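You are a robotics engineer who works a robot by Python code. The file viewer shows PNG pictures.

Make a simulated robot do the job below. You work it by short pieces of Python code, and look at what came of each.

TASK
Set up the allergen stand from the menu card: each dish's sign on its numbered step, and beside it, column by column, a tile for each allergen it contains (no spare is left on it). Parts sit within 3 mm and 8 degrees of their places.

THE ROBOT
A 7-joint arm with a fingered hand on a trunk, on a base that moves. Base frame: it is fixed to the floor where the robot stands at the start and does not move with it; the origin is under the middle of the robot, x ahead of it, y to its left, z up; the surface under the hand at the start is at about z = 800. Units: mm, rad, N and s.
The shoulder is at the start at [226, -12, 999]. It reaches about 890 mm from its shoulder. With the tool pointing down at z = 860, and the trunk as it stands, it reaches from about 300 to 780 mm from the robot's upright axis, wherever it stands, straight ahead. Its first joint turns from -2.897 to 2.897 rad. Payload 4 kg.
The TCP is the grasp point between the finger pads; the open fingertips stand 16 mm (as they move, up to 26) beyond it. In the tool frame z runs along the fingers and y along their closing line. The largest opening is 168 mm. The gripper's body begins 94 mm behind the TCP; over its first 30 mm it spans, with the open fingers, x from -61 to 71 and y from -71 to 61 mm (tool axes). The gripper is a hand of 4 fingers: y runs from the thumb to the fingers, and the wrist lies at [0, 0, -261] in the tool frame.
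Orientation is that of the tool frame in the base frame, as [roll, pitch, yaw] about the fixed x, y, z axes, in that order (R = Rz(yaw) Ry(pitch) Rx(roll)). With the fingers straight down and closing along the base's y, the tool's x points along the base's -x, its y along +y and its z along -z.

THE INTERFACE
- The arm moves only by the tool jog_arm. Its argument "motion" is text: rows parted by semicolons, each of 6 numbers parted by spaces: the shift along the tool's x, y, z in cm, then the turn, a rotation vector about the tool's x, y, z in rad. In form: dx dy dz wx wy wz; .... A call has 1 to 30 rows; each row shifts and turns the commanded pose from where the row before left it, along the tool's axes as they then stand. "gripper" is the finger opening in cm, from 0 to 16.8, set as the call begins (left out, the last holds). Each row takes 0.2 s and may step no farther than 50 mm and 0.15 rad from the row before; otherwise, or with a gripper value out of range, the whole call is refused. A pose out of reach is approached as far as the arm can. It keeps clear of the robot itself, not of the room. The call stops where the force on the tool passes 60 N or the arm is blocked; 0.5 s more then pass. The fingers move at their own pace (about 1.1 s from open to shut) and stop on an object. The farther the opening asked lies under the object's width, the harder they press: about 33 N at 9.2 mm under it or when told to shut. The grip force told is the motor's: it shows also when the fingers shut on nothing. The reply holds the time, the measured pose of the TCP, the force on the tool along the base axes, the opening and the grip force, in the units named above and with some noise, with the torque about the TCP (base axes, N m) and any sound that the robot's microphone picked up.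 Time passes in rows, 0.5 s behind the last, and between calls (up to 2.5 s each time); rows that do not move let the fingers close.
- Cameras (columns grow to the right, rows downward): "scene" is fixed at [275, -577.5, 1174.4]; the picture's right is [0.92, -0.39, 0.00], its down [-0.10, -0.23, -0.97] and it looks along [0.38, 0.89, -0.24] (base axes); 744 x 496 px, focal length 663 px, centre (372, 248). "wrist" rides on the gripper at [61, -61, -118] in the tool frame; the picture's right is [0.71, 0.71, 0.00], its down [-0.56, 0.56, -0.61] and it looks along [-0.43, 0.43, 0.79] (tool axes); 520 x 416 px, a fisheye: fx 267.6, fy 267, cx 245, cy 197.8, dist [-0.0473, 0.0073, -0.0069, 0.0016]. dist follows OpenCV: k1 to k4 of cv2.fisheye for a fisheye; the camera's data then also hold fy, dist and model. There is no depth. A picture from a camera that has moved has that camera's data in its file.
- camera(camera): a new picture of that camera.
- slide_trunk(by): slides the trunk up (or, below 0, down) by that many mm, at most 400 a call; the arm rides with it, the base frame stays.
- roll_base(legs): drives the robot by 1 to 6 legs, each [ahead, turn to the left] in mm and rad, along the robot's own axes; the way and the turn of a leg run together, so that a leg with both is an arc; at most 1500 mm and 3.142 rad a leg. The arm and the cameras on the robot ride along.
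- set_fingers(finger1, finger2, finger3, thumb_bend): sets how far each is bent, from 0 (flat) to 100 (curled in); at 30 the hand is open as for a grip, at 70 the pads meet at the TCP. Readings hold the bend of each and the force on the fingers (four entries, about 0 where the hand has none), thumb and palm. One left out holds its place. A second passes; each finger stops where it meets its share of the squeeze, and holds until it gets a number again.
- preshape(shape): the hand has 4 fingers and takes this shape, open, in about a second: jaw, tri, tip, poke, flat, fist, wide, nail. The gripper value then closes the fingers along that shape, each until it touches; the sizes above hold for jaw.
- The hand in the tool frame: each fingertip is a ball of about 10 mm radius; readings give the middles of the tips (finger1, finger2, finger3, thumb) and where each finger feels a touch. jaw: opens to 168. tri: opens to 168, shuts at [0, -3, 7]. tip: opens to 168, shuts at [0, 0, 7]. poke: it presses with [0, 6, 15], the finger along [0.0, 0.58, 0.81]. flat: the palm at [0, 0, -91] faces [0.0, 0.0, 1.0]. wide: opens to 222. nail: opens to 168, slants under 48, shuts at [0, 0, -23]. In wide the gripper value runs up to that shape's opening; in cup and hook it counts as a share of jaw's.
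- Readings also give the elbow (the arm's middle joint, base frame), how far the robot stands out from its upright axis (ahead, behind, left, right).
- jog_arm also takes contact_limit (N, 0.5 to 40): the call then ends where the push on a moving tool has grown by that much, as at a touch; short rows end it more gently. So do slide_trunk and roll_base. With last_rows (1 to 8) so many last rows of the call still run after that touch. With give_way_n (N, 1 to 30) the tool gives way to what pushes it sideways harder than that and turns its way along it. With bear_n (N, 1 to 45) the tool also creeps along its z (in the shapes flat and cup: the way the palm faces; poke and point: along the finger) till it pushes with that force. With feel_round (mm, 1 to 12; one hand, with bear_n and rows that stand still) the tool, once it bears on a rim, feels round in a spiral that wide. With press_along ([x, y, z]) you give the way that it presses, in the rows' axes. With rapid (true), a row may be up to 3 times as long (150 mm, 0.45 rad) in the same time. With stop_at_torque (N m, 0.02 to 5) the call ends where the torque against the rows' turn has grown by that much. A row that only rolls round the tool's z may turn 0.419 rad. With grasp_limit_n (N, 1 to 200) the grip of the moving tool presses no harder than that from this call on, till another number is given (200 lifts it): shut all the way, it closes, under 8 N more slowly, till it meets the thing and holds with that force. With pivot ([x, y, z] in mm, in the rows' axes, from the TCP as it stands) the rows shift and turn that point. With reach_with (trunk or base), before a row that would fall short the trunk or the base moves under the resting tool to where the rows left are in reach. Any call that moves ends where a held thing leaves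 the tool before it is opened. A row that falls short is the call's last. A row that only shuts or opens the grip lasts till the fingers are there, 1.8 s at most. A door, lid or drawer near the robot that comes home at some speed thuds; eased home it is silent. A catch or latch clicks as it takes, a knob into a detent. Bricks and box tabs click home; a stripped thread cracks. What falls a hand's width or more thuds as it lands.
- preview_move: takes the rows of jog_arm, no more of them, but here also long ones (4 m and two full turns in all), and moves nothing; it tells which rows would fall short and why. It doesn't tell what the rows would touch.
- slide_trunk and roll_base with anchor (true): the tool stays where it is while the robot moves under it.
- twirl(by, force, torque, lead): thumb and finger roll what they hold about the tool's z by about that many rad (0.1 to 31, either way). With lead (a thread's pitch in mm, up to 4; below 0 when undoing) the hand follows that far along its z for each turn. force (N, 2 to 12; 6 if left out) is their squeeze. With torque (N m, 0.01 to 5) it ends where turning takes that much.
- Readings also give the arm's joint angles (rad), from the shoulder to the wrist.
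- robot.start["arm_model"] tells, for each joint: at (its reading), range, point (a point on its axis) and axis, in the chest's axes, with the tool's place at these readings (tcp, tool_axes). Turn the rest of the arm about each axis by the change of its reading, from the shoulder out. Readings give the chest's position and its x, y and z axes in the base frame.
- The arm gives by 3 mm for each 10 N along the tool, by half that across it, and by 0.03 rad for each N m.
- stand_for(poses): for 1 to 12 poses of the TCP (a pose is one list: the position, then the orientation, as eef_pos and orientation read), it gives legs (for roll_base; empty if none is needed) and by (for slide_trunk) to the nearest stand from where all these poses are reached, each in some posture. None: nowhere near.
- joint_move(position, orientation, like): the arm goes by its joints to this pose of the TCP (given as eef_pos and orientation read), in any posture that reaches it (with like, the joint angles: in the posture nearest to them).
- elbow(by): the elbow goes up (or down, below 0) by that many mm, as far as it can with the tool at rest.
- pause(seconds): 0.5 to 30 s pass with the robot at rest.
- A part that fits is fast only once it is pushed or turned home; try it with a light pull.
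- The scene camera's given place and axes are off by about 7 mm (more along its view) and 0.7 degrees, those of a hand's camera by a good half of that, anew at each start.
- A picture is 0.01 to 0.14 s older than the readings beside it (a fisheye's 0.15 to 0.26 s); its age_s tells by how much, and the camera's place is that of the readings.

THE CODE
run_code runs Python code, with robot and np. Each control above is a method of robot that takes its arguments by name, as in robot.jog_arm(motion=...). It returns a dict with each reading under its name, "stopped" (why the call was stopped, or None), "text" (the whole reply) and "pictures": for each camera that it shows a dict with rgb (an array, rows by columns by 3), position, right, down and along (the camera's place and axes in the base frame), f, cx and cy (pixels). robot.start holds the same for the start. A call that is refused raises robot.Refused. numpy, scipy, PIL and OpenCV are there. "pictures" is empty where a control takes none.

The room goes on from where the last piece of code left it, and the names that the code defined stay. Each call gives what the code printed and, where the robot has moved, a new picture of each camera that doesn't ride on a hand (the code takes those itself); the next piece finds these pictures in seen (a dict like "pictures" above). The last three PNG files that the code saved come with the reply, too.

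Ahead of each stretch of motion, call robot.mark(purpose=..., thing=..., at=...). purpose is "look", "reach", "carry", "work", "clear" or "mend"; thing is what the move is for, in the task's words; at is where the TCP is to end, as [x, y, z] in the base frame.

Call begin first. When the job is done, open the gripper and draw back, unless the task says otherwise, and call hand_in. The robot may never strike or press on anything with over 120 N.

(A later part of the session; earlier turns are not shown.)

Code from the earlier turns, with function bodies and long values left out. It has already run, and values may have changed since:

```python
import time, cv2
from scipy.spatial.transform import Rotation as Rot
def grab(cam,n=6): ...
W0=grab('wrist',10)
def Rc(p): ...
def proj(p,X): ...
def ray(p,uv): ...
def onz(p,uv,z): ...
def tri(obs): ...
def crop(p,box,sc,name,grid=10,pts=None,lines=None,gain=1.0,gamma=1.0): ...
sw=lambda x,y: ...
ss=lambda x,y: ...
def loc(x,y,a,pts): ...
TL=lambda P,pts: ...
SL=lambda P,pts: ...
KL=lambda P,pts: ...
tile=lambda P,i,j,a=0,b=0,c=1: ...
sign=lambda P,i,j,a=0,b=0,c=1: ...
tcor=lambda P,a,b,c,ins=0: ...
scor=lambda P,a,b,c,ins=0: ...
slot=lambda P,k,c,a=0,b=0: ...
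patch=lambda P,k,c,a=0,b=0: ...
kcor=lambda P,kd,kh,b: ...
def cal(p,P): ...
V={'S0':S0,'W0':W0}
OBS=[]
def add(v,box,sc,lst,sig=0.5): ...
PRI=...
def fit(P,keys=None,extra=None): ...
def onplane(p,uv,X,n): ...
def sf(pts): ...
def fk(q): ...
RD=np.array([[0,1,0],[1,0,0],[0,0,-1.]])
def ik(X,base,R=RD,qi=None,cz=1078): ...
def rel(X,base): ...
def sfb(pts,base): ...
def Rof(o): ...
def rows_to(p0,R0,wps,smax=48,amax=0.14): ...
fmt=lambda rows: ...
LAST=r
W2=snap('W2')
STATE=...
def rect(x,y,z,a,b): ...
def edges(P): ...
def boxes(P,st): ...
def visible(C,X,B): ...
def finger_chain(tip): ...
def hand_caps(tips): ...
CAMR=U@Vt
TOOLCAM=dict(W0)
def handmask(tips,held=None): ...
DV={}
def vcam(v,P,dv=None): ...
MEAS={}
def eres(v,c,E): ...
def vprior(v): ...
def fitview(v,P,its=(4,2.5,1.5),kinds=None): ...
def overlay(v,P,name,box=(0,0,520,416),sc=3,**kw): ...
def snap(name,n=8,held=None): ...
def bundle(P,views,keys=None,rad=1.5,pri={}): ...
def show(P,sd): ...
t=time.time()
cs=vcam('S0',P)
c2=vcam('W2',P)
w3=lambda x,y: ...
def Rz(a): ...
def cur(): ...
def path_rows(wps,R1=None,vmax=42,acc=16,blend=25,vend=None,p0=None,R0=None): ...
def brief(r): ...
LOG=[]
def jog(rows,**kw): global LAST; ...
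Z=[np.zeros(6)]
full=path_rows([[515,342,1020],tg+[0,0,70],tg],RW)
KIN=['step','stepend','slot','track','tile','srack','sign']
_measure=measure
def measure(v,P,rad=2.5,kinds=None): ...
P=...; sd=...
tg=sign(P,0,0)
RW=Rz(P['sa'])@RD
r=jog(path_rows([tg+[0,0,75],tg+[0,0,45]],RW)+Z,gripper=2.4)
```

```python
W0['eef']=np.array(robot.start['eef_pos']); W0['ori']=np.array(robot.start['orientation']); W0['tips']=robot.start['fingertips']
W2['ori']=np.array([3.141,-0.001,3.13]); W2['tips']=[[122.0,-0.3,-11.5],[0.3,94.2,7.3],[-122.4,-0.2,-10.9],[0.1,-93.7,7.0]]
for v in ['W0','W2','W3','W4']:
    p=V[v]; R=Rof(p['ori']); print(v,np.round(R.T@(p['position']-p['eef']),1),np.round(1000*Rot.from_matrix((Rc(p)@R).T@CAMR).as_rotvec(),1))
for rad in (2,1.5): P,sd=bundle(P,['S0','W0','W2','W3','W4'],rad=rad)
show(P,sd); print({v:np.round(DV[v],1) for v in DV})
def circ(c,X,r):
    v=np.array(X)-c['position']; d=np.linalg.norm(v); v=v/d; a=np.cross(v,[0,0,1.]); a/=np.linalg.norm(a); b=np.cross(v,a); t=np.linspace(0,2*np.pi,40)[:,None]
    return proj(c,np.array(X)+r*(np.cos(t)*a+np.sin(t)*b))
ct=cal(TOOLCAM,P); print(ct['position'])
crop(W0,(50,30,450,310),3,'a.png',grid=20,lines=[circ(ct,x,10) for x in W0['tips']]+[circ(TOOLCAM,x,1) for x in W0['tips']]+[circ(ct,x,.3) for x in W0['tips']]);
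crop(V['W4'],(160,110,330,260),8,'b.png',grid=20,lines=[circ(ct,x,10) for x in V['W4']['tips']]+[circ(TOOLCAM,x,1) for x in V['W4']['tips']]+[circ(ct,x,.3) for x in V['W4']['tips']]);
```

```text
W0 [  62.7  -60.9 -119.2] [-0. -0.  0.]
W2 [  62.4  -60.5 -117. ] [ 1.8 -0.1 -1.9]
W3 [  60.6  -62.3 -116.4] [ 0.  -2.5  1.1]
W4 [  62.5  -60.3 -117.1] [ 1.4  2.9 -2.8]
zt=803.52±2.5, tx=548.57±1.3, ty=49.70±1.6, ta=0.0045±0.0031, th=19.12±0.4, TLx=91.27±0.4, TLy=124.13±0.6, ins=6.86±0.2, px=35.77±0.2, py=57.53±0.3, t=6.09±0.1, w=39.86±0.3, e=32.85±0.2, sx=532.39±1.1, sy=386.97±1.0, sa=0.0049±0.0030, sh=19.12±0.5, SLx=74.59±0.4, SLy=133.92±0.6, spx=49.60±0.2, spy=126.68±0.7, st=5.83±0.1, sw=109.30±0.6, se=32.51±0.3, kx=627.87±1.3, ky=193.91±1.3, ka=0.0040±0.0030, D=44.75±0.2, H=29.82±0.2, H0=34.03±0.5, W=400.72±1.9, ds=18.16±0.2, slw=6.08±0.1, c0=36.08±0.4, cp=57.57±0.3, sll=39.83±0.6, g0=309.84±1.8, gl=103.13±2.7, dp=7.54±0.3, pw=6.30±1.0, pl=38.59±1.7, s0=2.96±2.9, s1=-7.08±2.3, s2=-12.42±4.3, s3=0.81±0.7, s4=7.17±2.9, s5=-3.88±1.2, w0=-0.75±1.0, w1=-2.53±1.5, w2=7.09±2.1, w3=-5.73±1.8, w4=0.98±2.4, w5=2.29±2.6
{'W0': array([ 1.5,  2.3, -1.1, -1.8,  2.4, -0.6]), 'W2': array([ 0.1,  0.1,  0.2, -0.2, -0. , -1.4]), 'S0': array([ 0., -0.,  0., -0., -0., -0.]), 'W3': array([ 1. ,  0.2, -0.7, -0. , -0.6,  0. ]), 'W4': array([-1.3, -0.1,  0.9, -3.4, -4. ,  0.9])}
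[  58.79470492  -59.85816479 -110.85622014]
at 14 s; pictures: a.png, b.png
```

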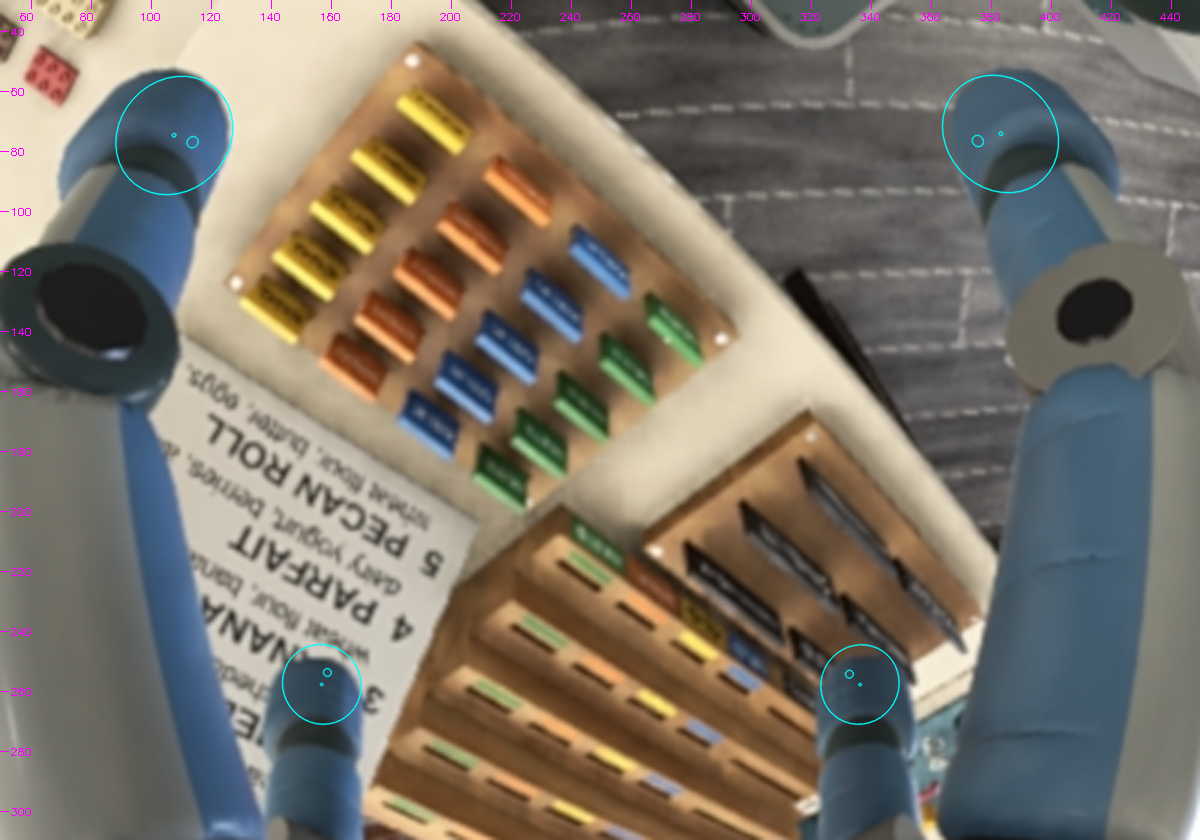

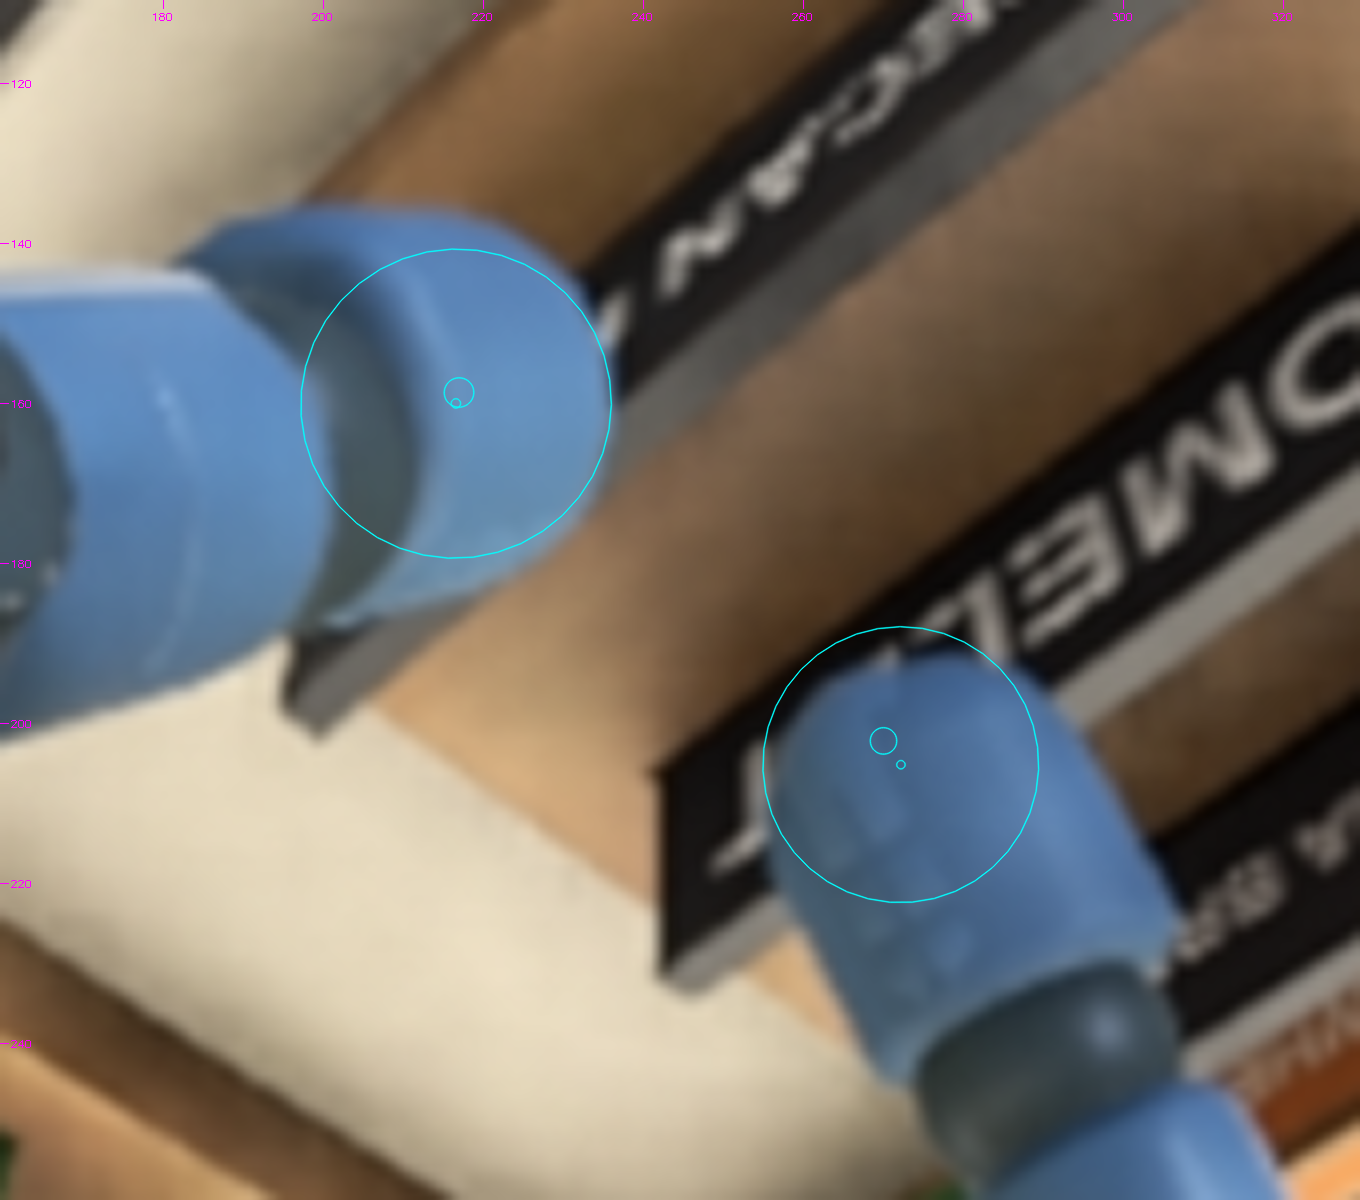

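```python
def tcp_of(v,P_=None):
    P_=P_ or P; c=vcam(v,P_); ct=cal(TOOLCAM,P_); R=Rc(c).T@Rc(ct); return c['position']-R@ct['position'],R
def rv_err(R,Rt): return np.round(1000*Rot.from_matrix(R@Rt.T).as_rotvec(),1)
for v in ['W2','W3','W4']:
    p,R=tcp_of(v); print(v,np.round(p,1),np.round(p-V[v]['eef'],1),rv_err(R,Rof(V[v]['ori'])))
p,R=tcp_of('W4'); RW=Rz(P['sa'])@RD; tg=sign(P,0,0)+[0,0,1.0]; print(tg,rv_err(R,RW))
r=jog(path_rows([tg+[0,0,14]],RW,p0=p,R0=R))
r=jog(path_rows([tg],RW,p0=tg+[0,0,14],R0=RW,vmax=5)+Z,contact_limit=2.5); print(r['fingertips'],r['joint angles'])
snap('W5'); print(fitview('W5',P)); overlay('W5',P,'a.png'); p,R=tcp_of('W5'); print(p-tg,rv_err(R,RW))
S=grab('scene',4); crop(S,(190,220,350,370),8,'b.png');
```

```text
W2 [ 554.1  366.6 1127.4] [-1.3  0.4 -0.9] [-2.  -0.2  0.5]
W3 [ 515.2  342.  1008.4] [-0.3 -0.6 -2.1] [-2.5 -0.6 -1.1]
W4 [480.1 323.5 899.7] [-0.1  1.6  0.2] [-0.5 -2.5  3.7]
[483.09355407 323.39056526 856.14361459] [1.4 3.1 5. ]
t 15.5 pos [484.1, 323.8, 869.0] ori [3.139, 0.001, 1.571] F [0.0, 0.5, 0.0] T [-0.02, 0.01, -0.01] w 22.6 gf 0.1 ff [0.1, 0.0, 0.0, 0.1, 0.0, 0.0] stop None
t 16.6 pos [483.3, 321.9, 854.2] ori [3.139, 0.001, 1.569] F [0.4, 0.8, -1.2] T [0.03, 0.0, 0.01] w 22.6 gf 0.1 ff [0.1, 0.1, 0.1, 0.0, 0.0, 0.0] stop None
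[[124.4, 1.0, -12.6], [0.1, 21.0, 7.3], [-123.9, -0.2, -11.9], [0.0, -21.6, 7.6]] [-0.78, 1.421, 0.044, 2.534, -0.002, 0.56, -0.649]
(array([ 1.16,  0.26,  0.5 , -1.29, -0.87,  1.  ]), 121, np.float64(0.21))
[ 1.73783894  0.39368318 -0.00886358] [-1.1 -2.8 -4. ]
at 17 s; pictures: scene, a.png, b.png
```

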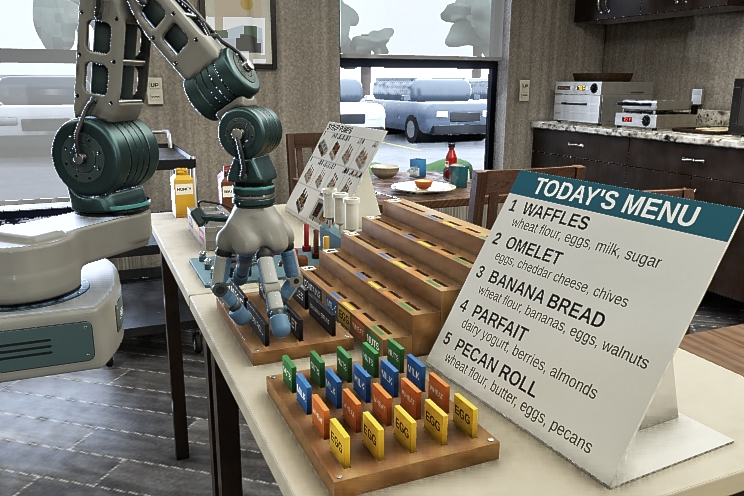

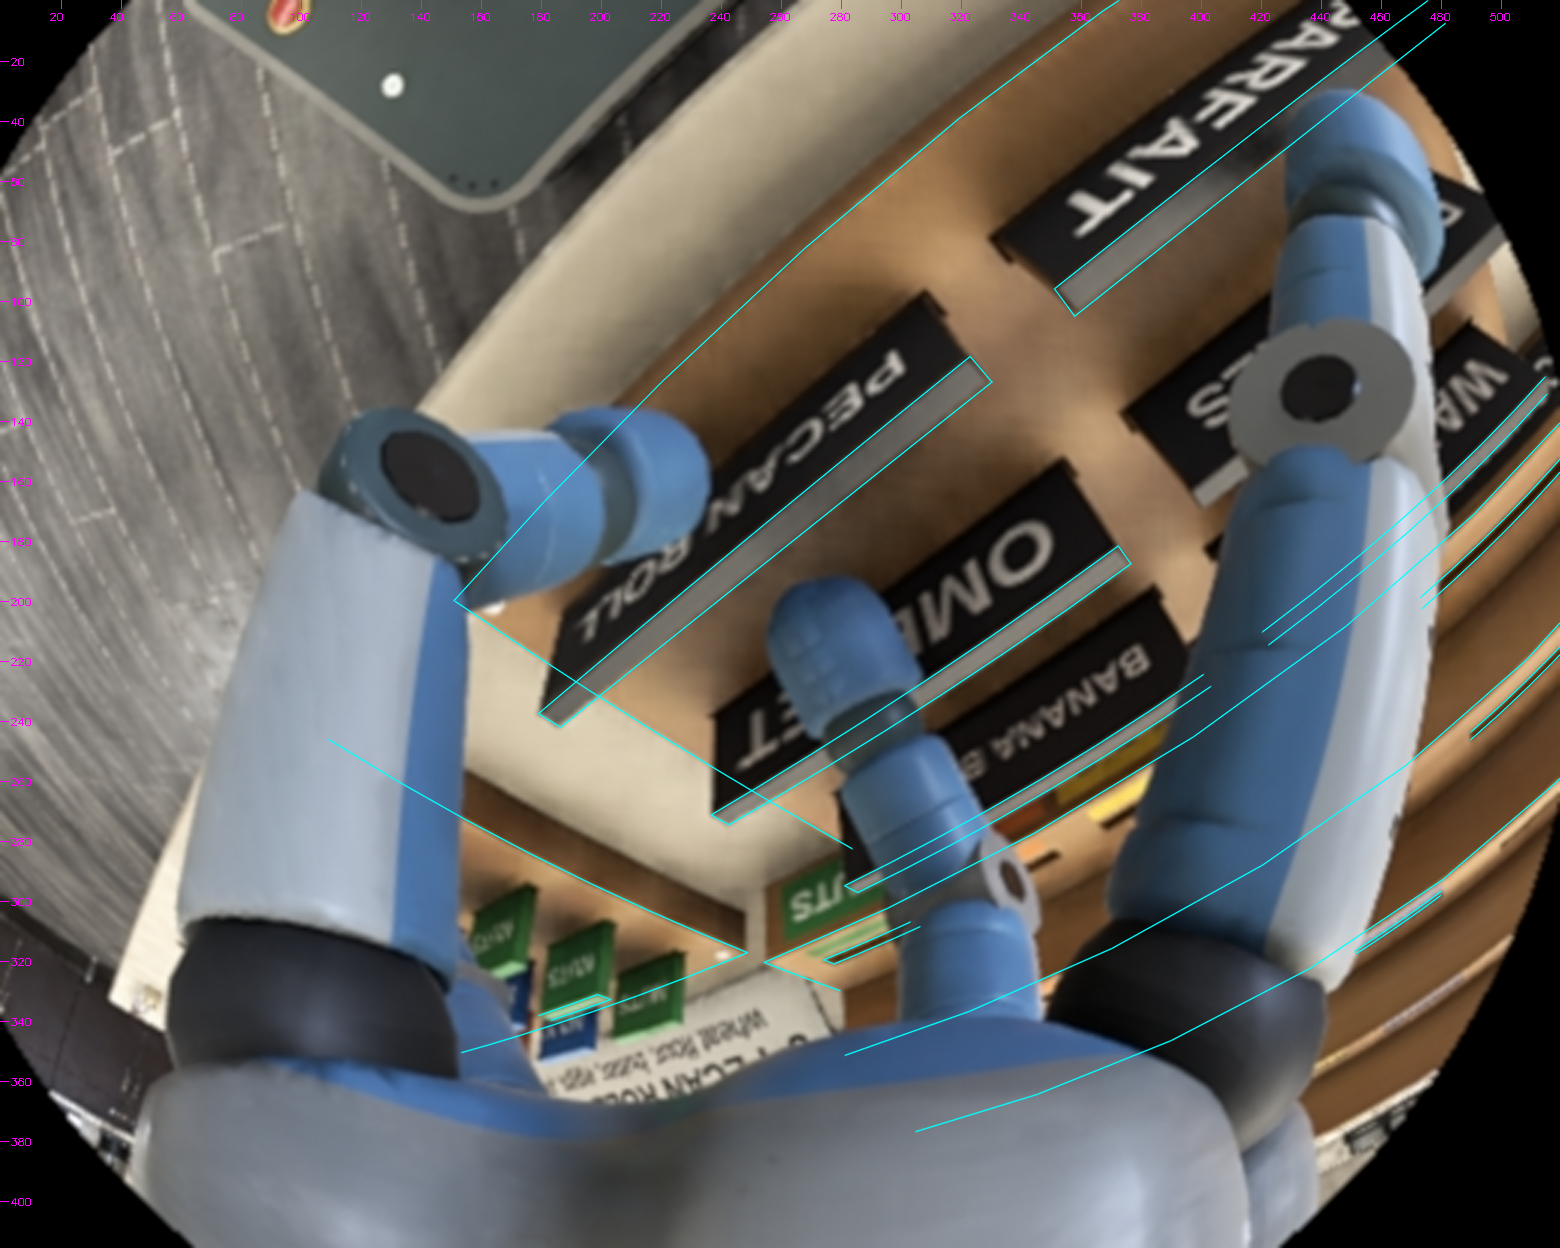

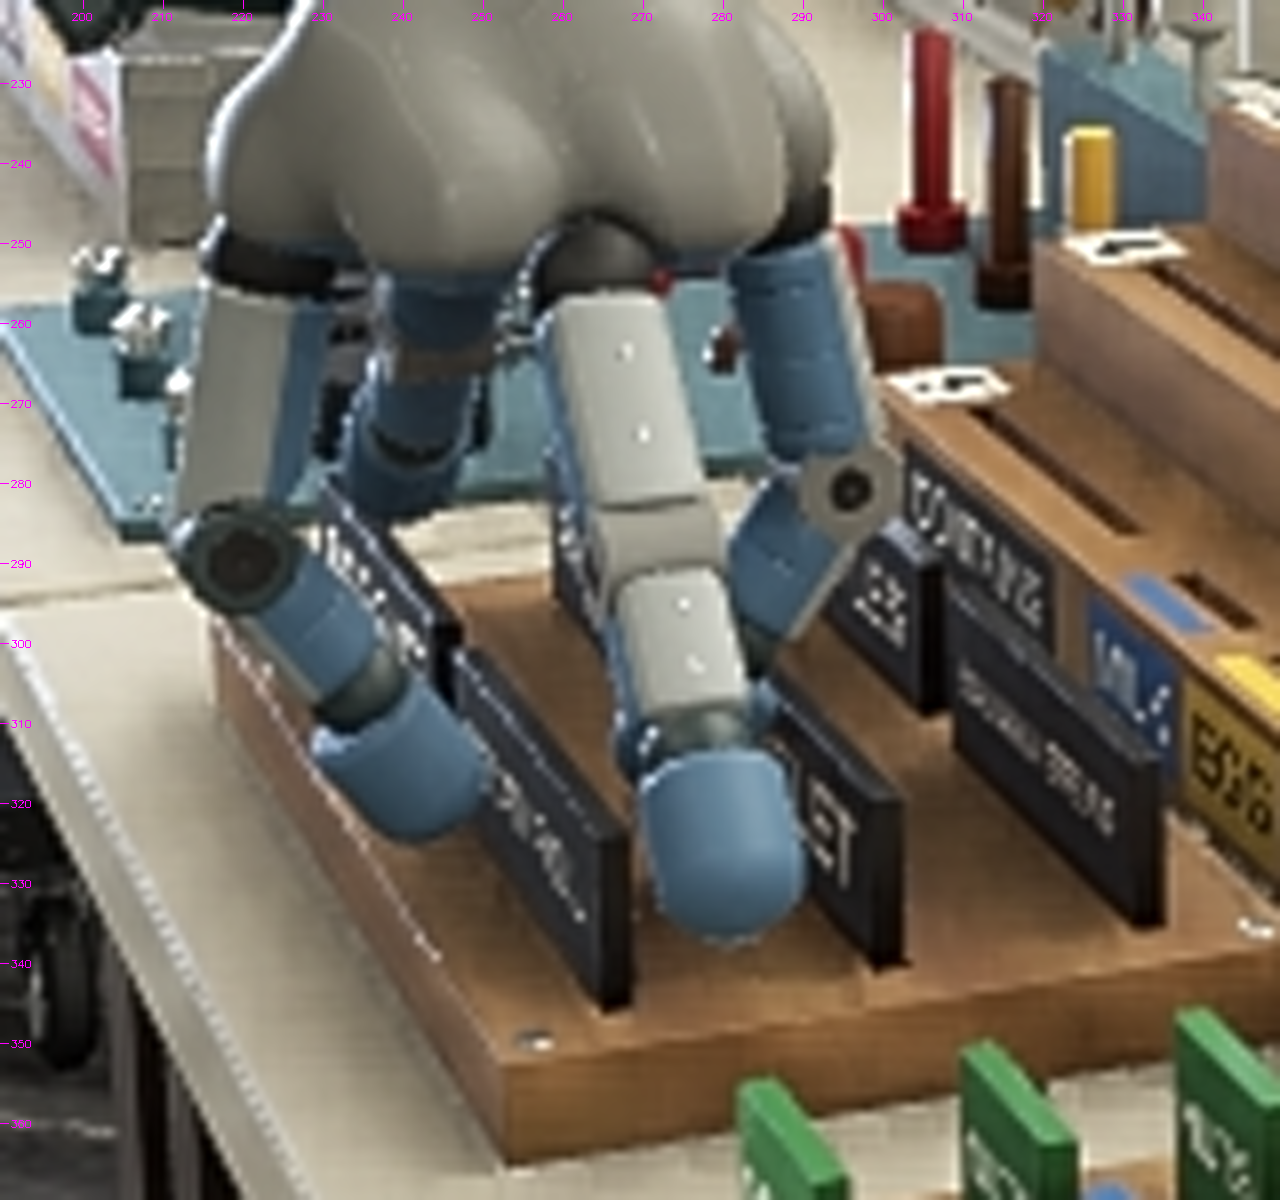

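```python
jog(path_rows([tg+[0,0,-0.5]],RW,p0=p,R0=R))
r=jog(Z,gripper=0,grasp_limit_n=18); print(r['text'])
STATE['signs'].discard((0,0))
snap('W6',held=110); print(fitview('W6',P)); overlay('W6',P,'a.png'); p,R=tcp_of('W6'); print(p-tg,rv_err(R,RW))
S=grab('scene',4); crop(S,(190,220,350,370),8,'b.png');
```

```text
t 17.4 pos [482.7, 323.5, 855.2] ori [3.139, -0.001, 1.569] F [-0.4, -0.2, 0.0] T [-0.02, -0.03, 0.01] w 22.6 gf 0.1 ff [0.0, 0.1, 0.0, 0.0, 0.0, 0.0] stop None
t 19.2 pos [482.4, 322.7, 857.5] ori [3.135, -0.005, 1.571] F [-0.5, 0.0, 1.3] T [0.2, 0.02, -0.02] w 1.8 gf 18.2 ff [2.0, 17.1, 0.1, 0.1, 17.1, 0.1] stop None
time_s: 19.2
eef_pos: [482.4, 322.7, 857.5]
orientation: [3.135, -0.005, 1.571]
ft_force: [-0.5, 0.0, 1.3]
mean force: [-0.01, 0.15, 0.31]
torque: [0.2, 0.02, -0.02]
width: 1.8
gripper_force: 18.2
shape: tip
bend: [13.0, 70.0, 16.0, 72.0]
finger forces: [2.0, 17.1, 0.1, 0.1, 17.1, 0.1]
fingertips: [[114.0, -0.3, -4.0], [0.1, 10.2, 6.4], [-110.4, 0.4, -2.4], [0.5, -8.9, 6.8]]
touch: [[113.8, -0.1, 4.2], [-0.2, 3.7, 5.7], -, [0.1, -4.2, 5.3]]
joint angles: [-0.878, 1.536, 0.087, 2.473, -0.005, 0.581, -0.665]
elbow: [331.1, 437.5, 1338.1]
joints allow a turn about the tool's z of: [3.665, -2.269]
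trunk travel left (down, up): [-562.0, 28.0]
robot x, y, heading: [119.0, 348.7, -0.015]
stands out: [423.0, 262.0, 267.0, 267.0]
chest position: [119.6, 349.7, 1078.9]
chest axes: [[0.9999, -0.0115, 0.0001], [0.0115, 0.9999, -0.0002], [-0.0001, 0.0002, 1.0]]
(array([ 1.05,  0.6 ,  0.4 , -6.21,  0.41,  0.32]), 98, np.float64(0.16))
[-0.78528038  0.20211027  0.00723547] [-0.8 -3.5 -4.1]
at 19 s; pictures: scene, a.png, b.png
```

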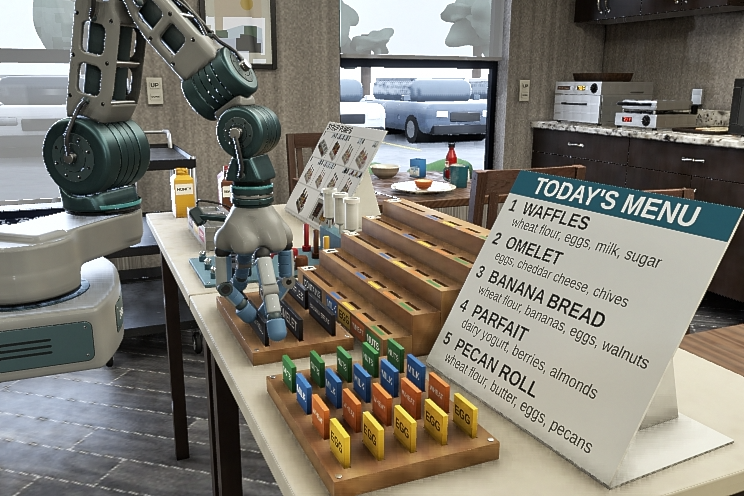

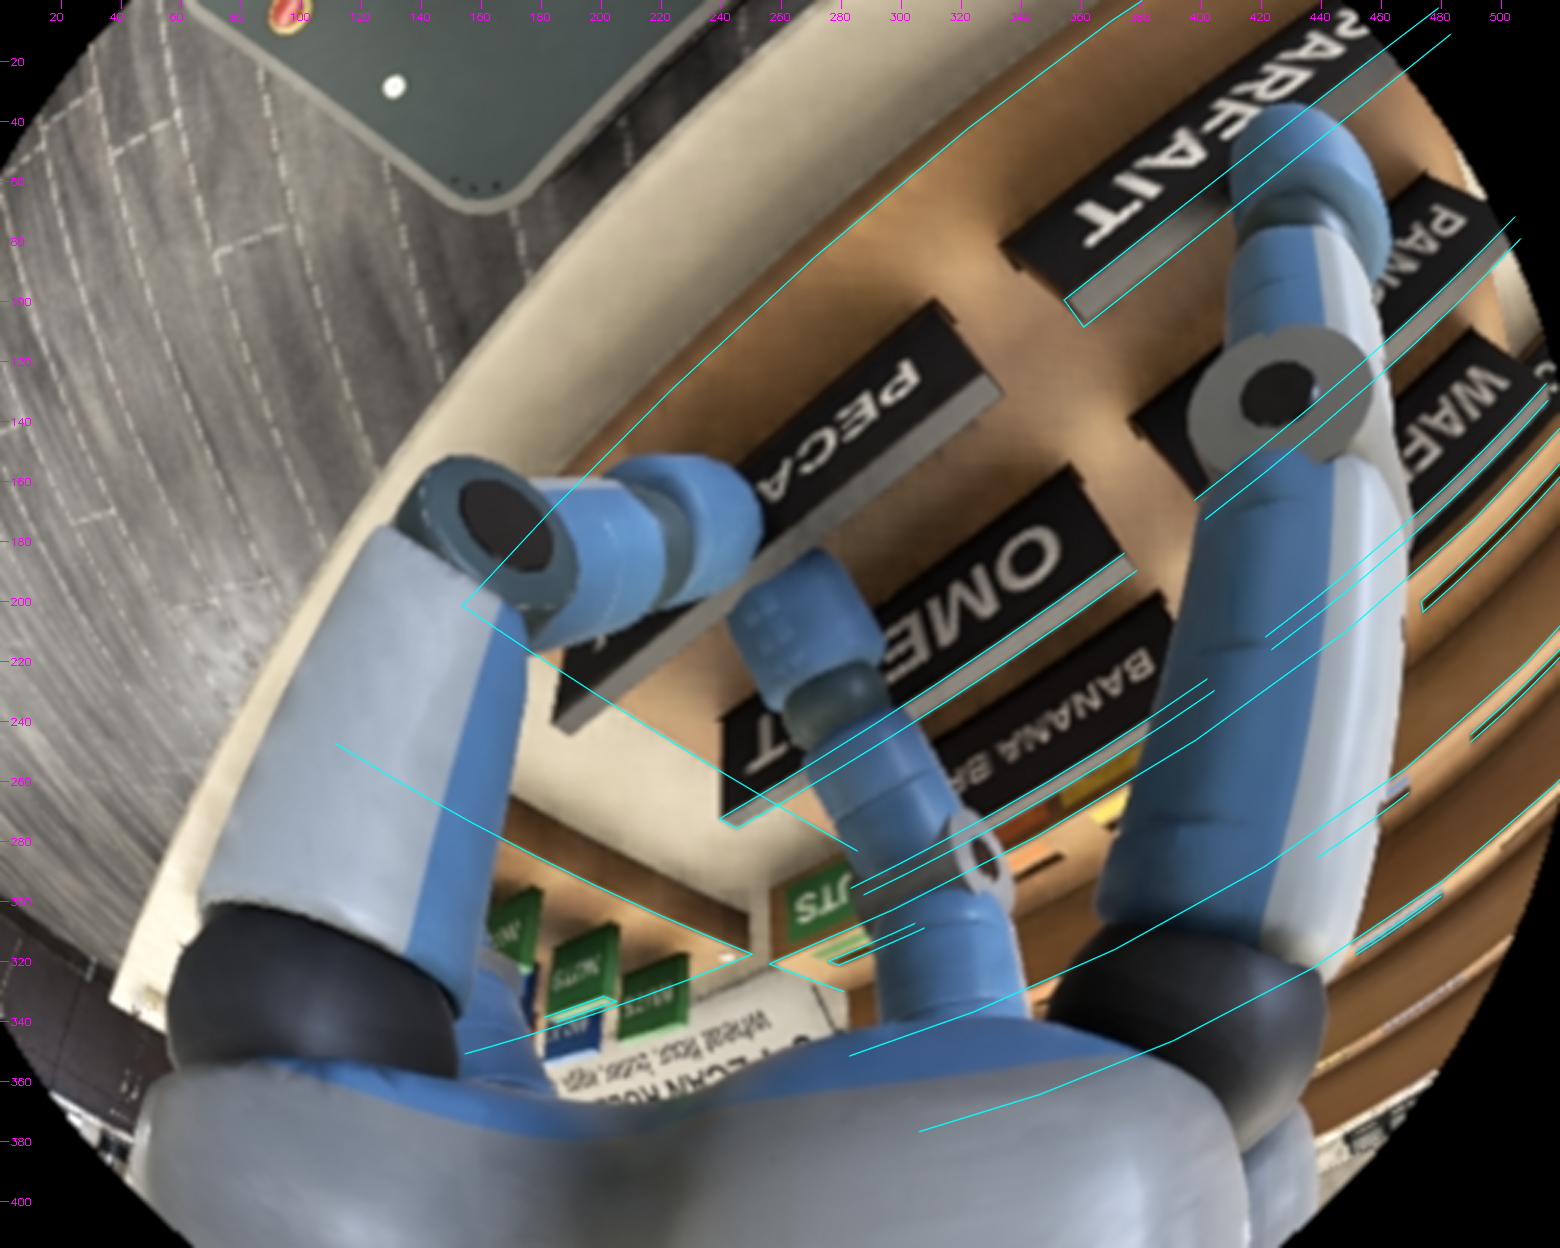

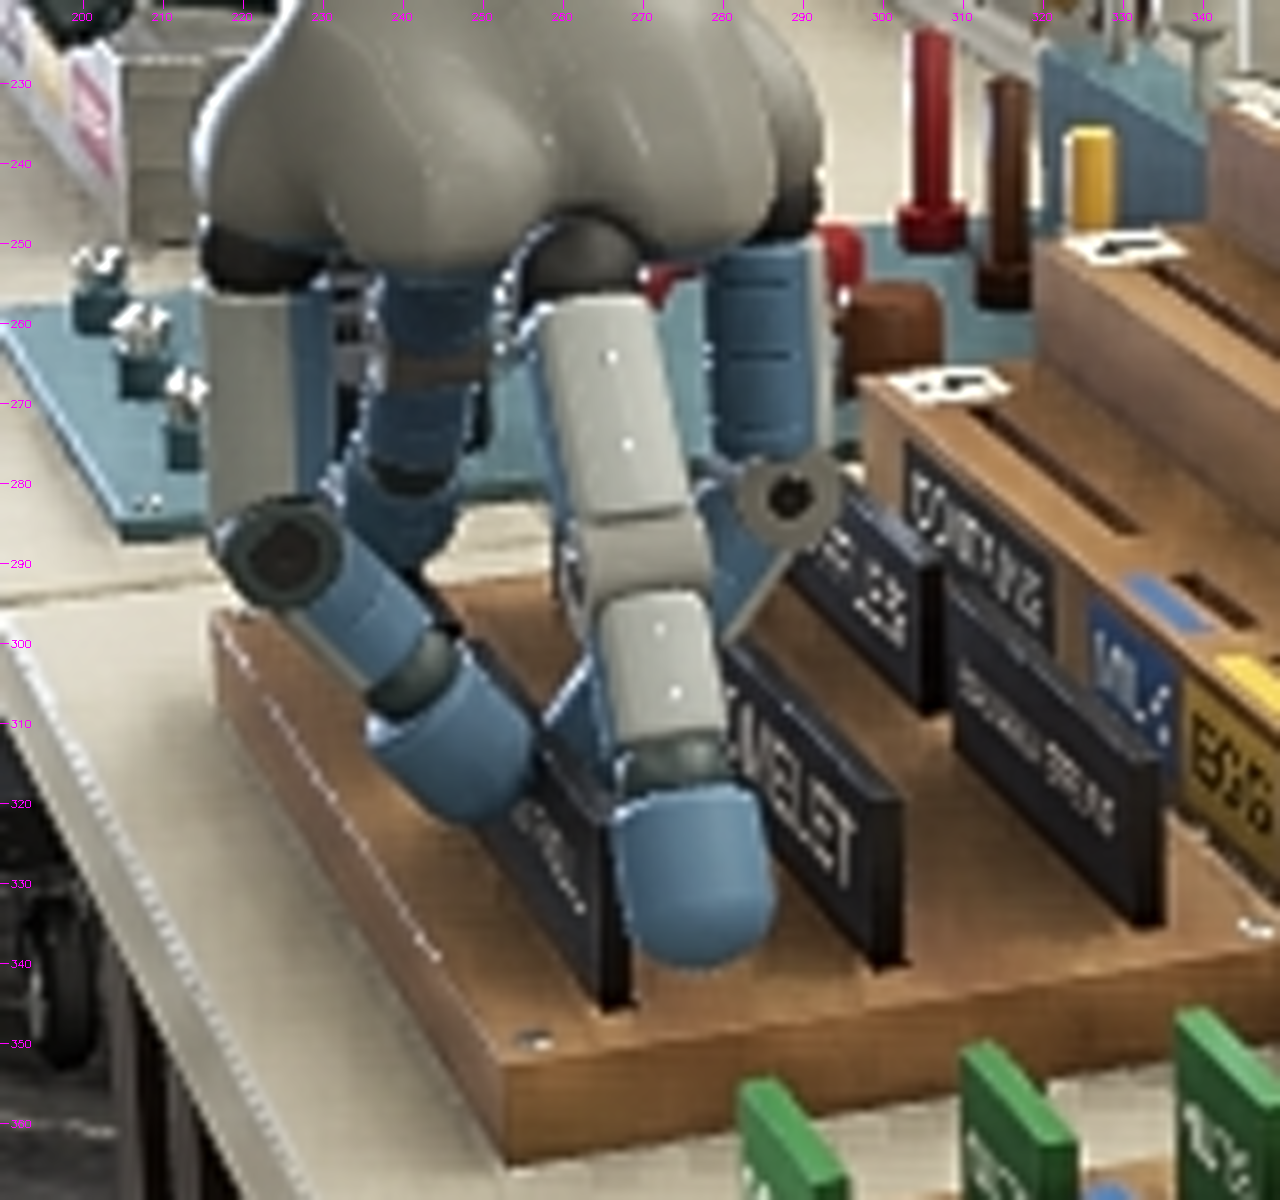

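```python
cs=vcam('S0',P); S6=S
p,R=tcp_of('W6'); tips=[p+R@np.array(t) for t in LAST['fingertips']]
E,N=edges(P)
L=[circ(cs,x,10) for x in tips]+[circ(cs,x,.4) for x in tips]+[proj(cs,e) for e,n in zip(E,N) if n[0]=='sign' and n[1]==0]
crop(S6,(210,270,300,350),14,'a.png',lines=L);
ct=cal(TOOLCAM,P)
crop(V['W6'],(160,110,350,260),7,'b.png',grid=20,lines=[circ(ct,x,10) for x in V['W6']['tips']]+[circ(ct,x,.3) for x in V['W6']['tips']]+[proj(vcam('W6',P),e) for e,n in zip(E,N) if n==('sign',0,0)]);
crop(V['W6'],(380,10,500,130),8,'c.png',grid=20,lines=[circ(ct,x,10) for x in V['W6']['tips']]+[circ(ct,x,.3) for x in V['W6']['tips']]);
```

```text
at 19 s; pictures: a.png, b.png, c.png
```

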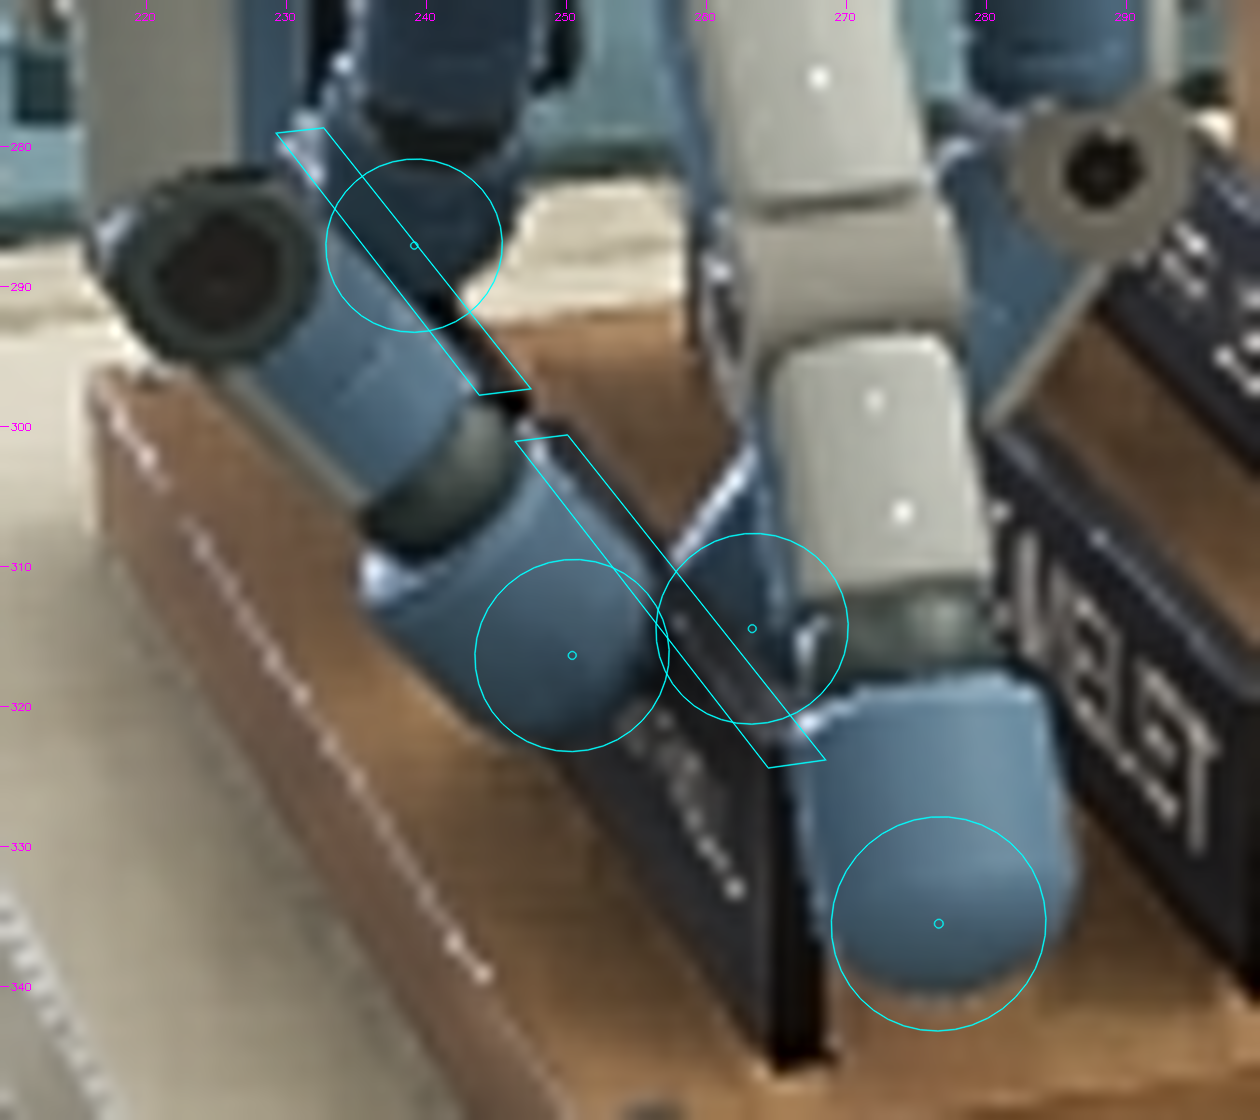

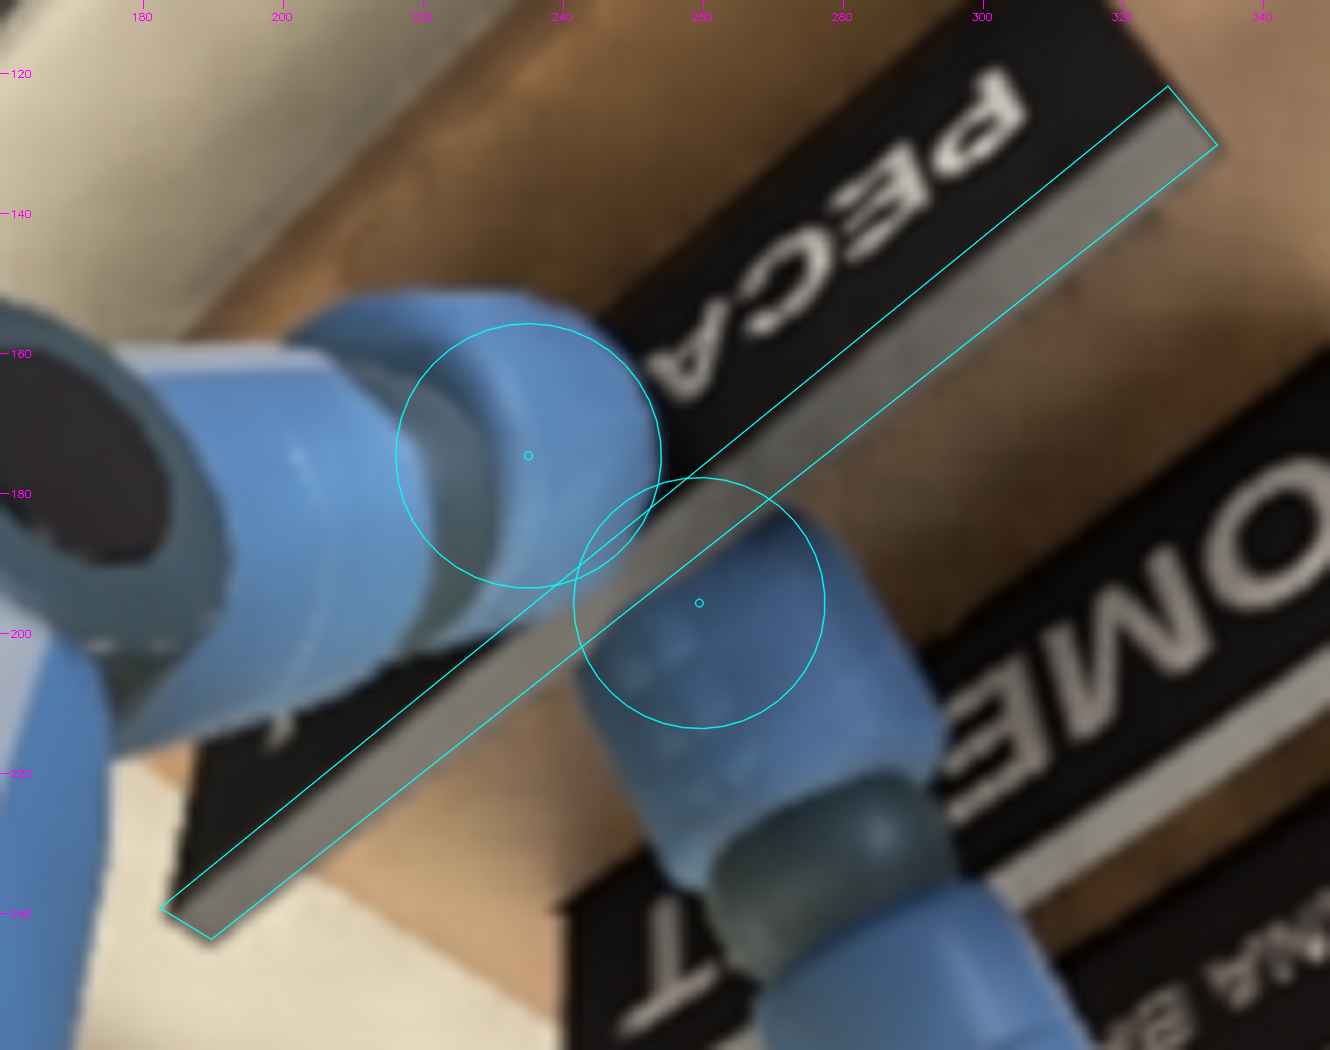

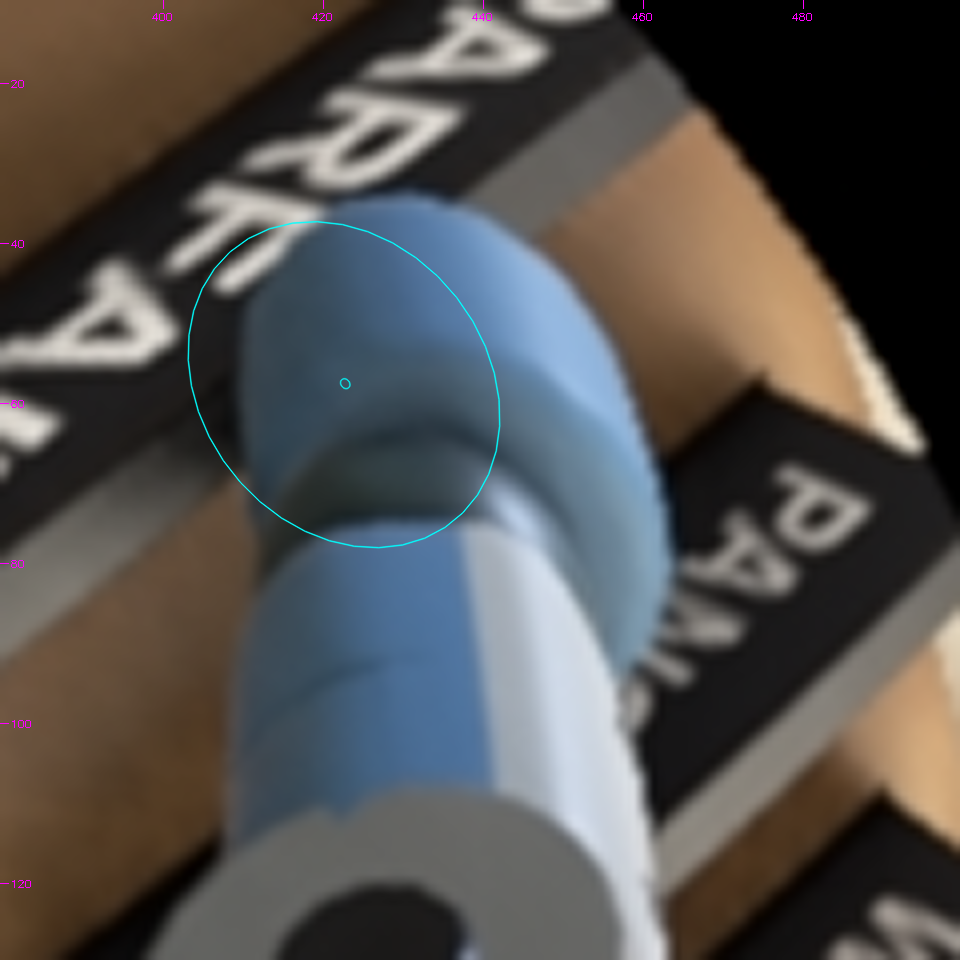

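```python
for rad in (1.5,): P,sd=bundle(P,['S0','W0','W2','W3','W4','W5'],rad=rad)
show(P,sd); fitview('W6',P,(1.5,))
p,R=tcp_of('W6'); sl=slot(P,0,4); RK=Rz(P['ka'])@RD; print(p,sl)
robot.mark(purpose='carry',thing='PECAN ROLL sign',at=[float(x) for x in sl+[0,0,38]])
rows=path_rows([p+[0,0,22]],R,p0=p,R0=R,vmax=9,acc=6)+path_rows([p+[0,0,68],[sl[0],sl[1],p[2]+72],sl+[0,0,62]],RK,p0=p+[0,0,22],R0=R,blend=28)+Z
r=jog(rows); print(r['fingertips'],r.get('touch'),r['bend'])
snap('W7',held=110); print(fitview('W7',P)); overlay('W7',P,'a.png'); p,R=tcp_of('W7'); print(p-sl,rv_err(R,RK))
S7=grab('scene',4); crop(S7,(250,190,400,320),9,'b.png');
```

```text
zt=803.15±2.4, tx=548.33±1.3, ty=49.48±1.5, ta=0.0045±0.0030, th=19.13±0.4, TLx=91.36±0.4, TLy=124.28±0.5, ins=6.86±0.2, px=35.81±0.1, py=57.60±0.2, t=6.09±0.1, w=39.90±0.3, e=32.90±0.2, sx=532.12±1.1, sy=387.16±1.0, sa=0.0048±0.0030, sh=19.17±0.5, SLx=74.66±0.3, SLy=134.10±0.6, spx=49.68±0.2, spy=126.86±0.6, st=5.73±0.1, sw=109.57±0.5, se=32.57±0.3, kx=627.73±1.2, ky=193.90±1.2, ka=0.0040±0.0030, D=44.81±0.2, H=29.84±0.1, H0=34.06±0.5, W=401.22±1.7, ds=18.18±0.2, slw=6.07±0.1, c0=36.07±0.4, cp=57.66±0.3, sll=39.93±0.6, g0=310.22±1.6, gl=103.31±2.7, dp=7.55±0.3, pw=6.31±1.0, pl=38.62±1.7, s0=2.86±2.9, s1=-6.90±2.2, s2=-13.52±3.8, s3=0.79±0.7, s4=7.15±2.8, s5=-3.70±1.2, w0=-0.51±1.0, w1=-2.48±1.5, w2=6.86±2.0, w3=-5.67±1.7, w4=0.95±2.3, w5=2.00±2.5
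[481.8321797  323.4889294  855.86477719] [644.68254252 504.19425868 837.21025394]
t 22.4 pos [644.0, 505.5, 896.6] ori [-3.135, 0.003, 1.575] F [-0.1, -0.3, -0.4] T [0.01, -0.02, 0.0] w 2.0 gf 18.2 ff [0.0, 17.4, 0.0, 0.0, 17.4, 0.0] stop None
[[96.7, -0.3, 4.1], [0.1, 10.2, 6.4], [-96.9, -0.9, 5.3], [0.5, -8.9, 6.8]] [None, [-0.1, 2.5, 6.4], None, [-0.4, -3.5, 6.6]] [27.0, 70.0, 27.0, 69.0]
(array([ 0.37, -1.07,  2.4 , -1.81,  2.4 , -0.31]), 279, np.float64(0.31))
[-2.04631851  0.88797473 61.83200479] [-2.8 10.4  2.2]
at 22 s; pictures: scene, a.png, b.png
```

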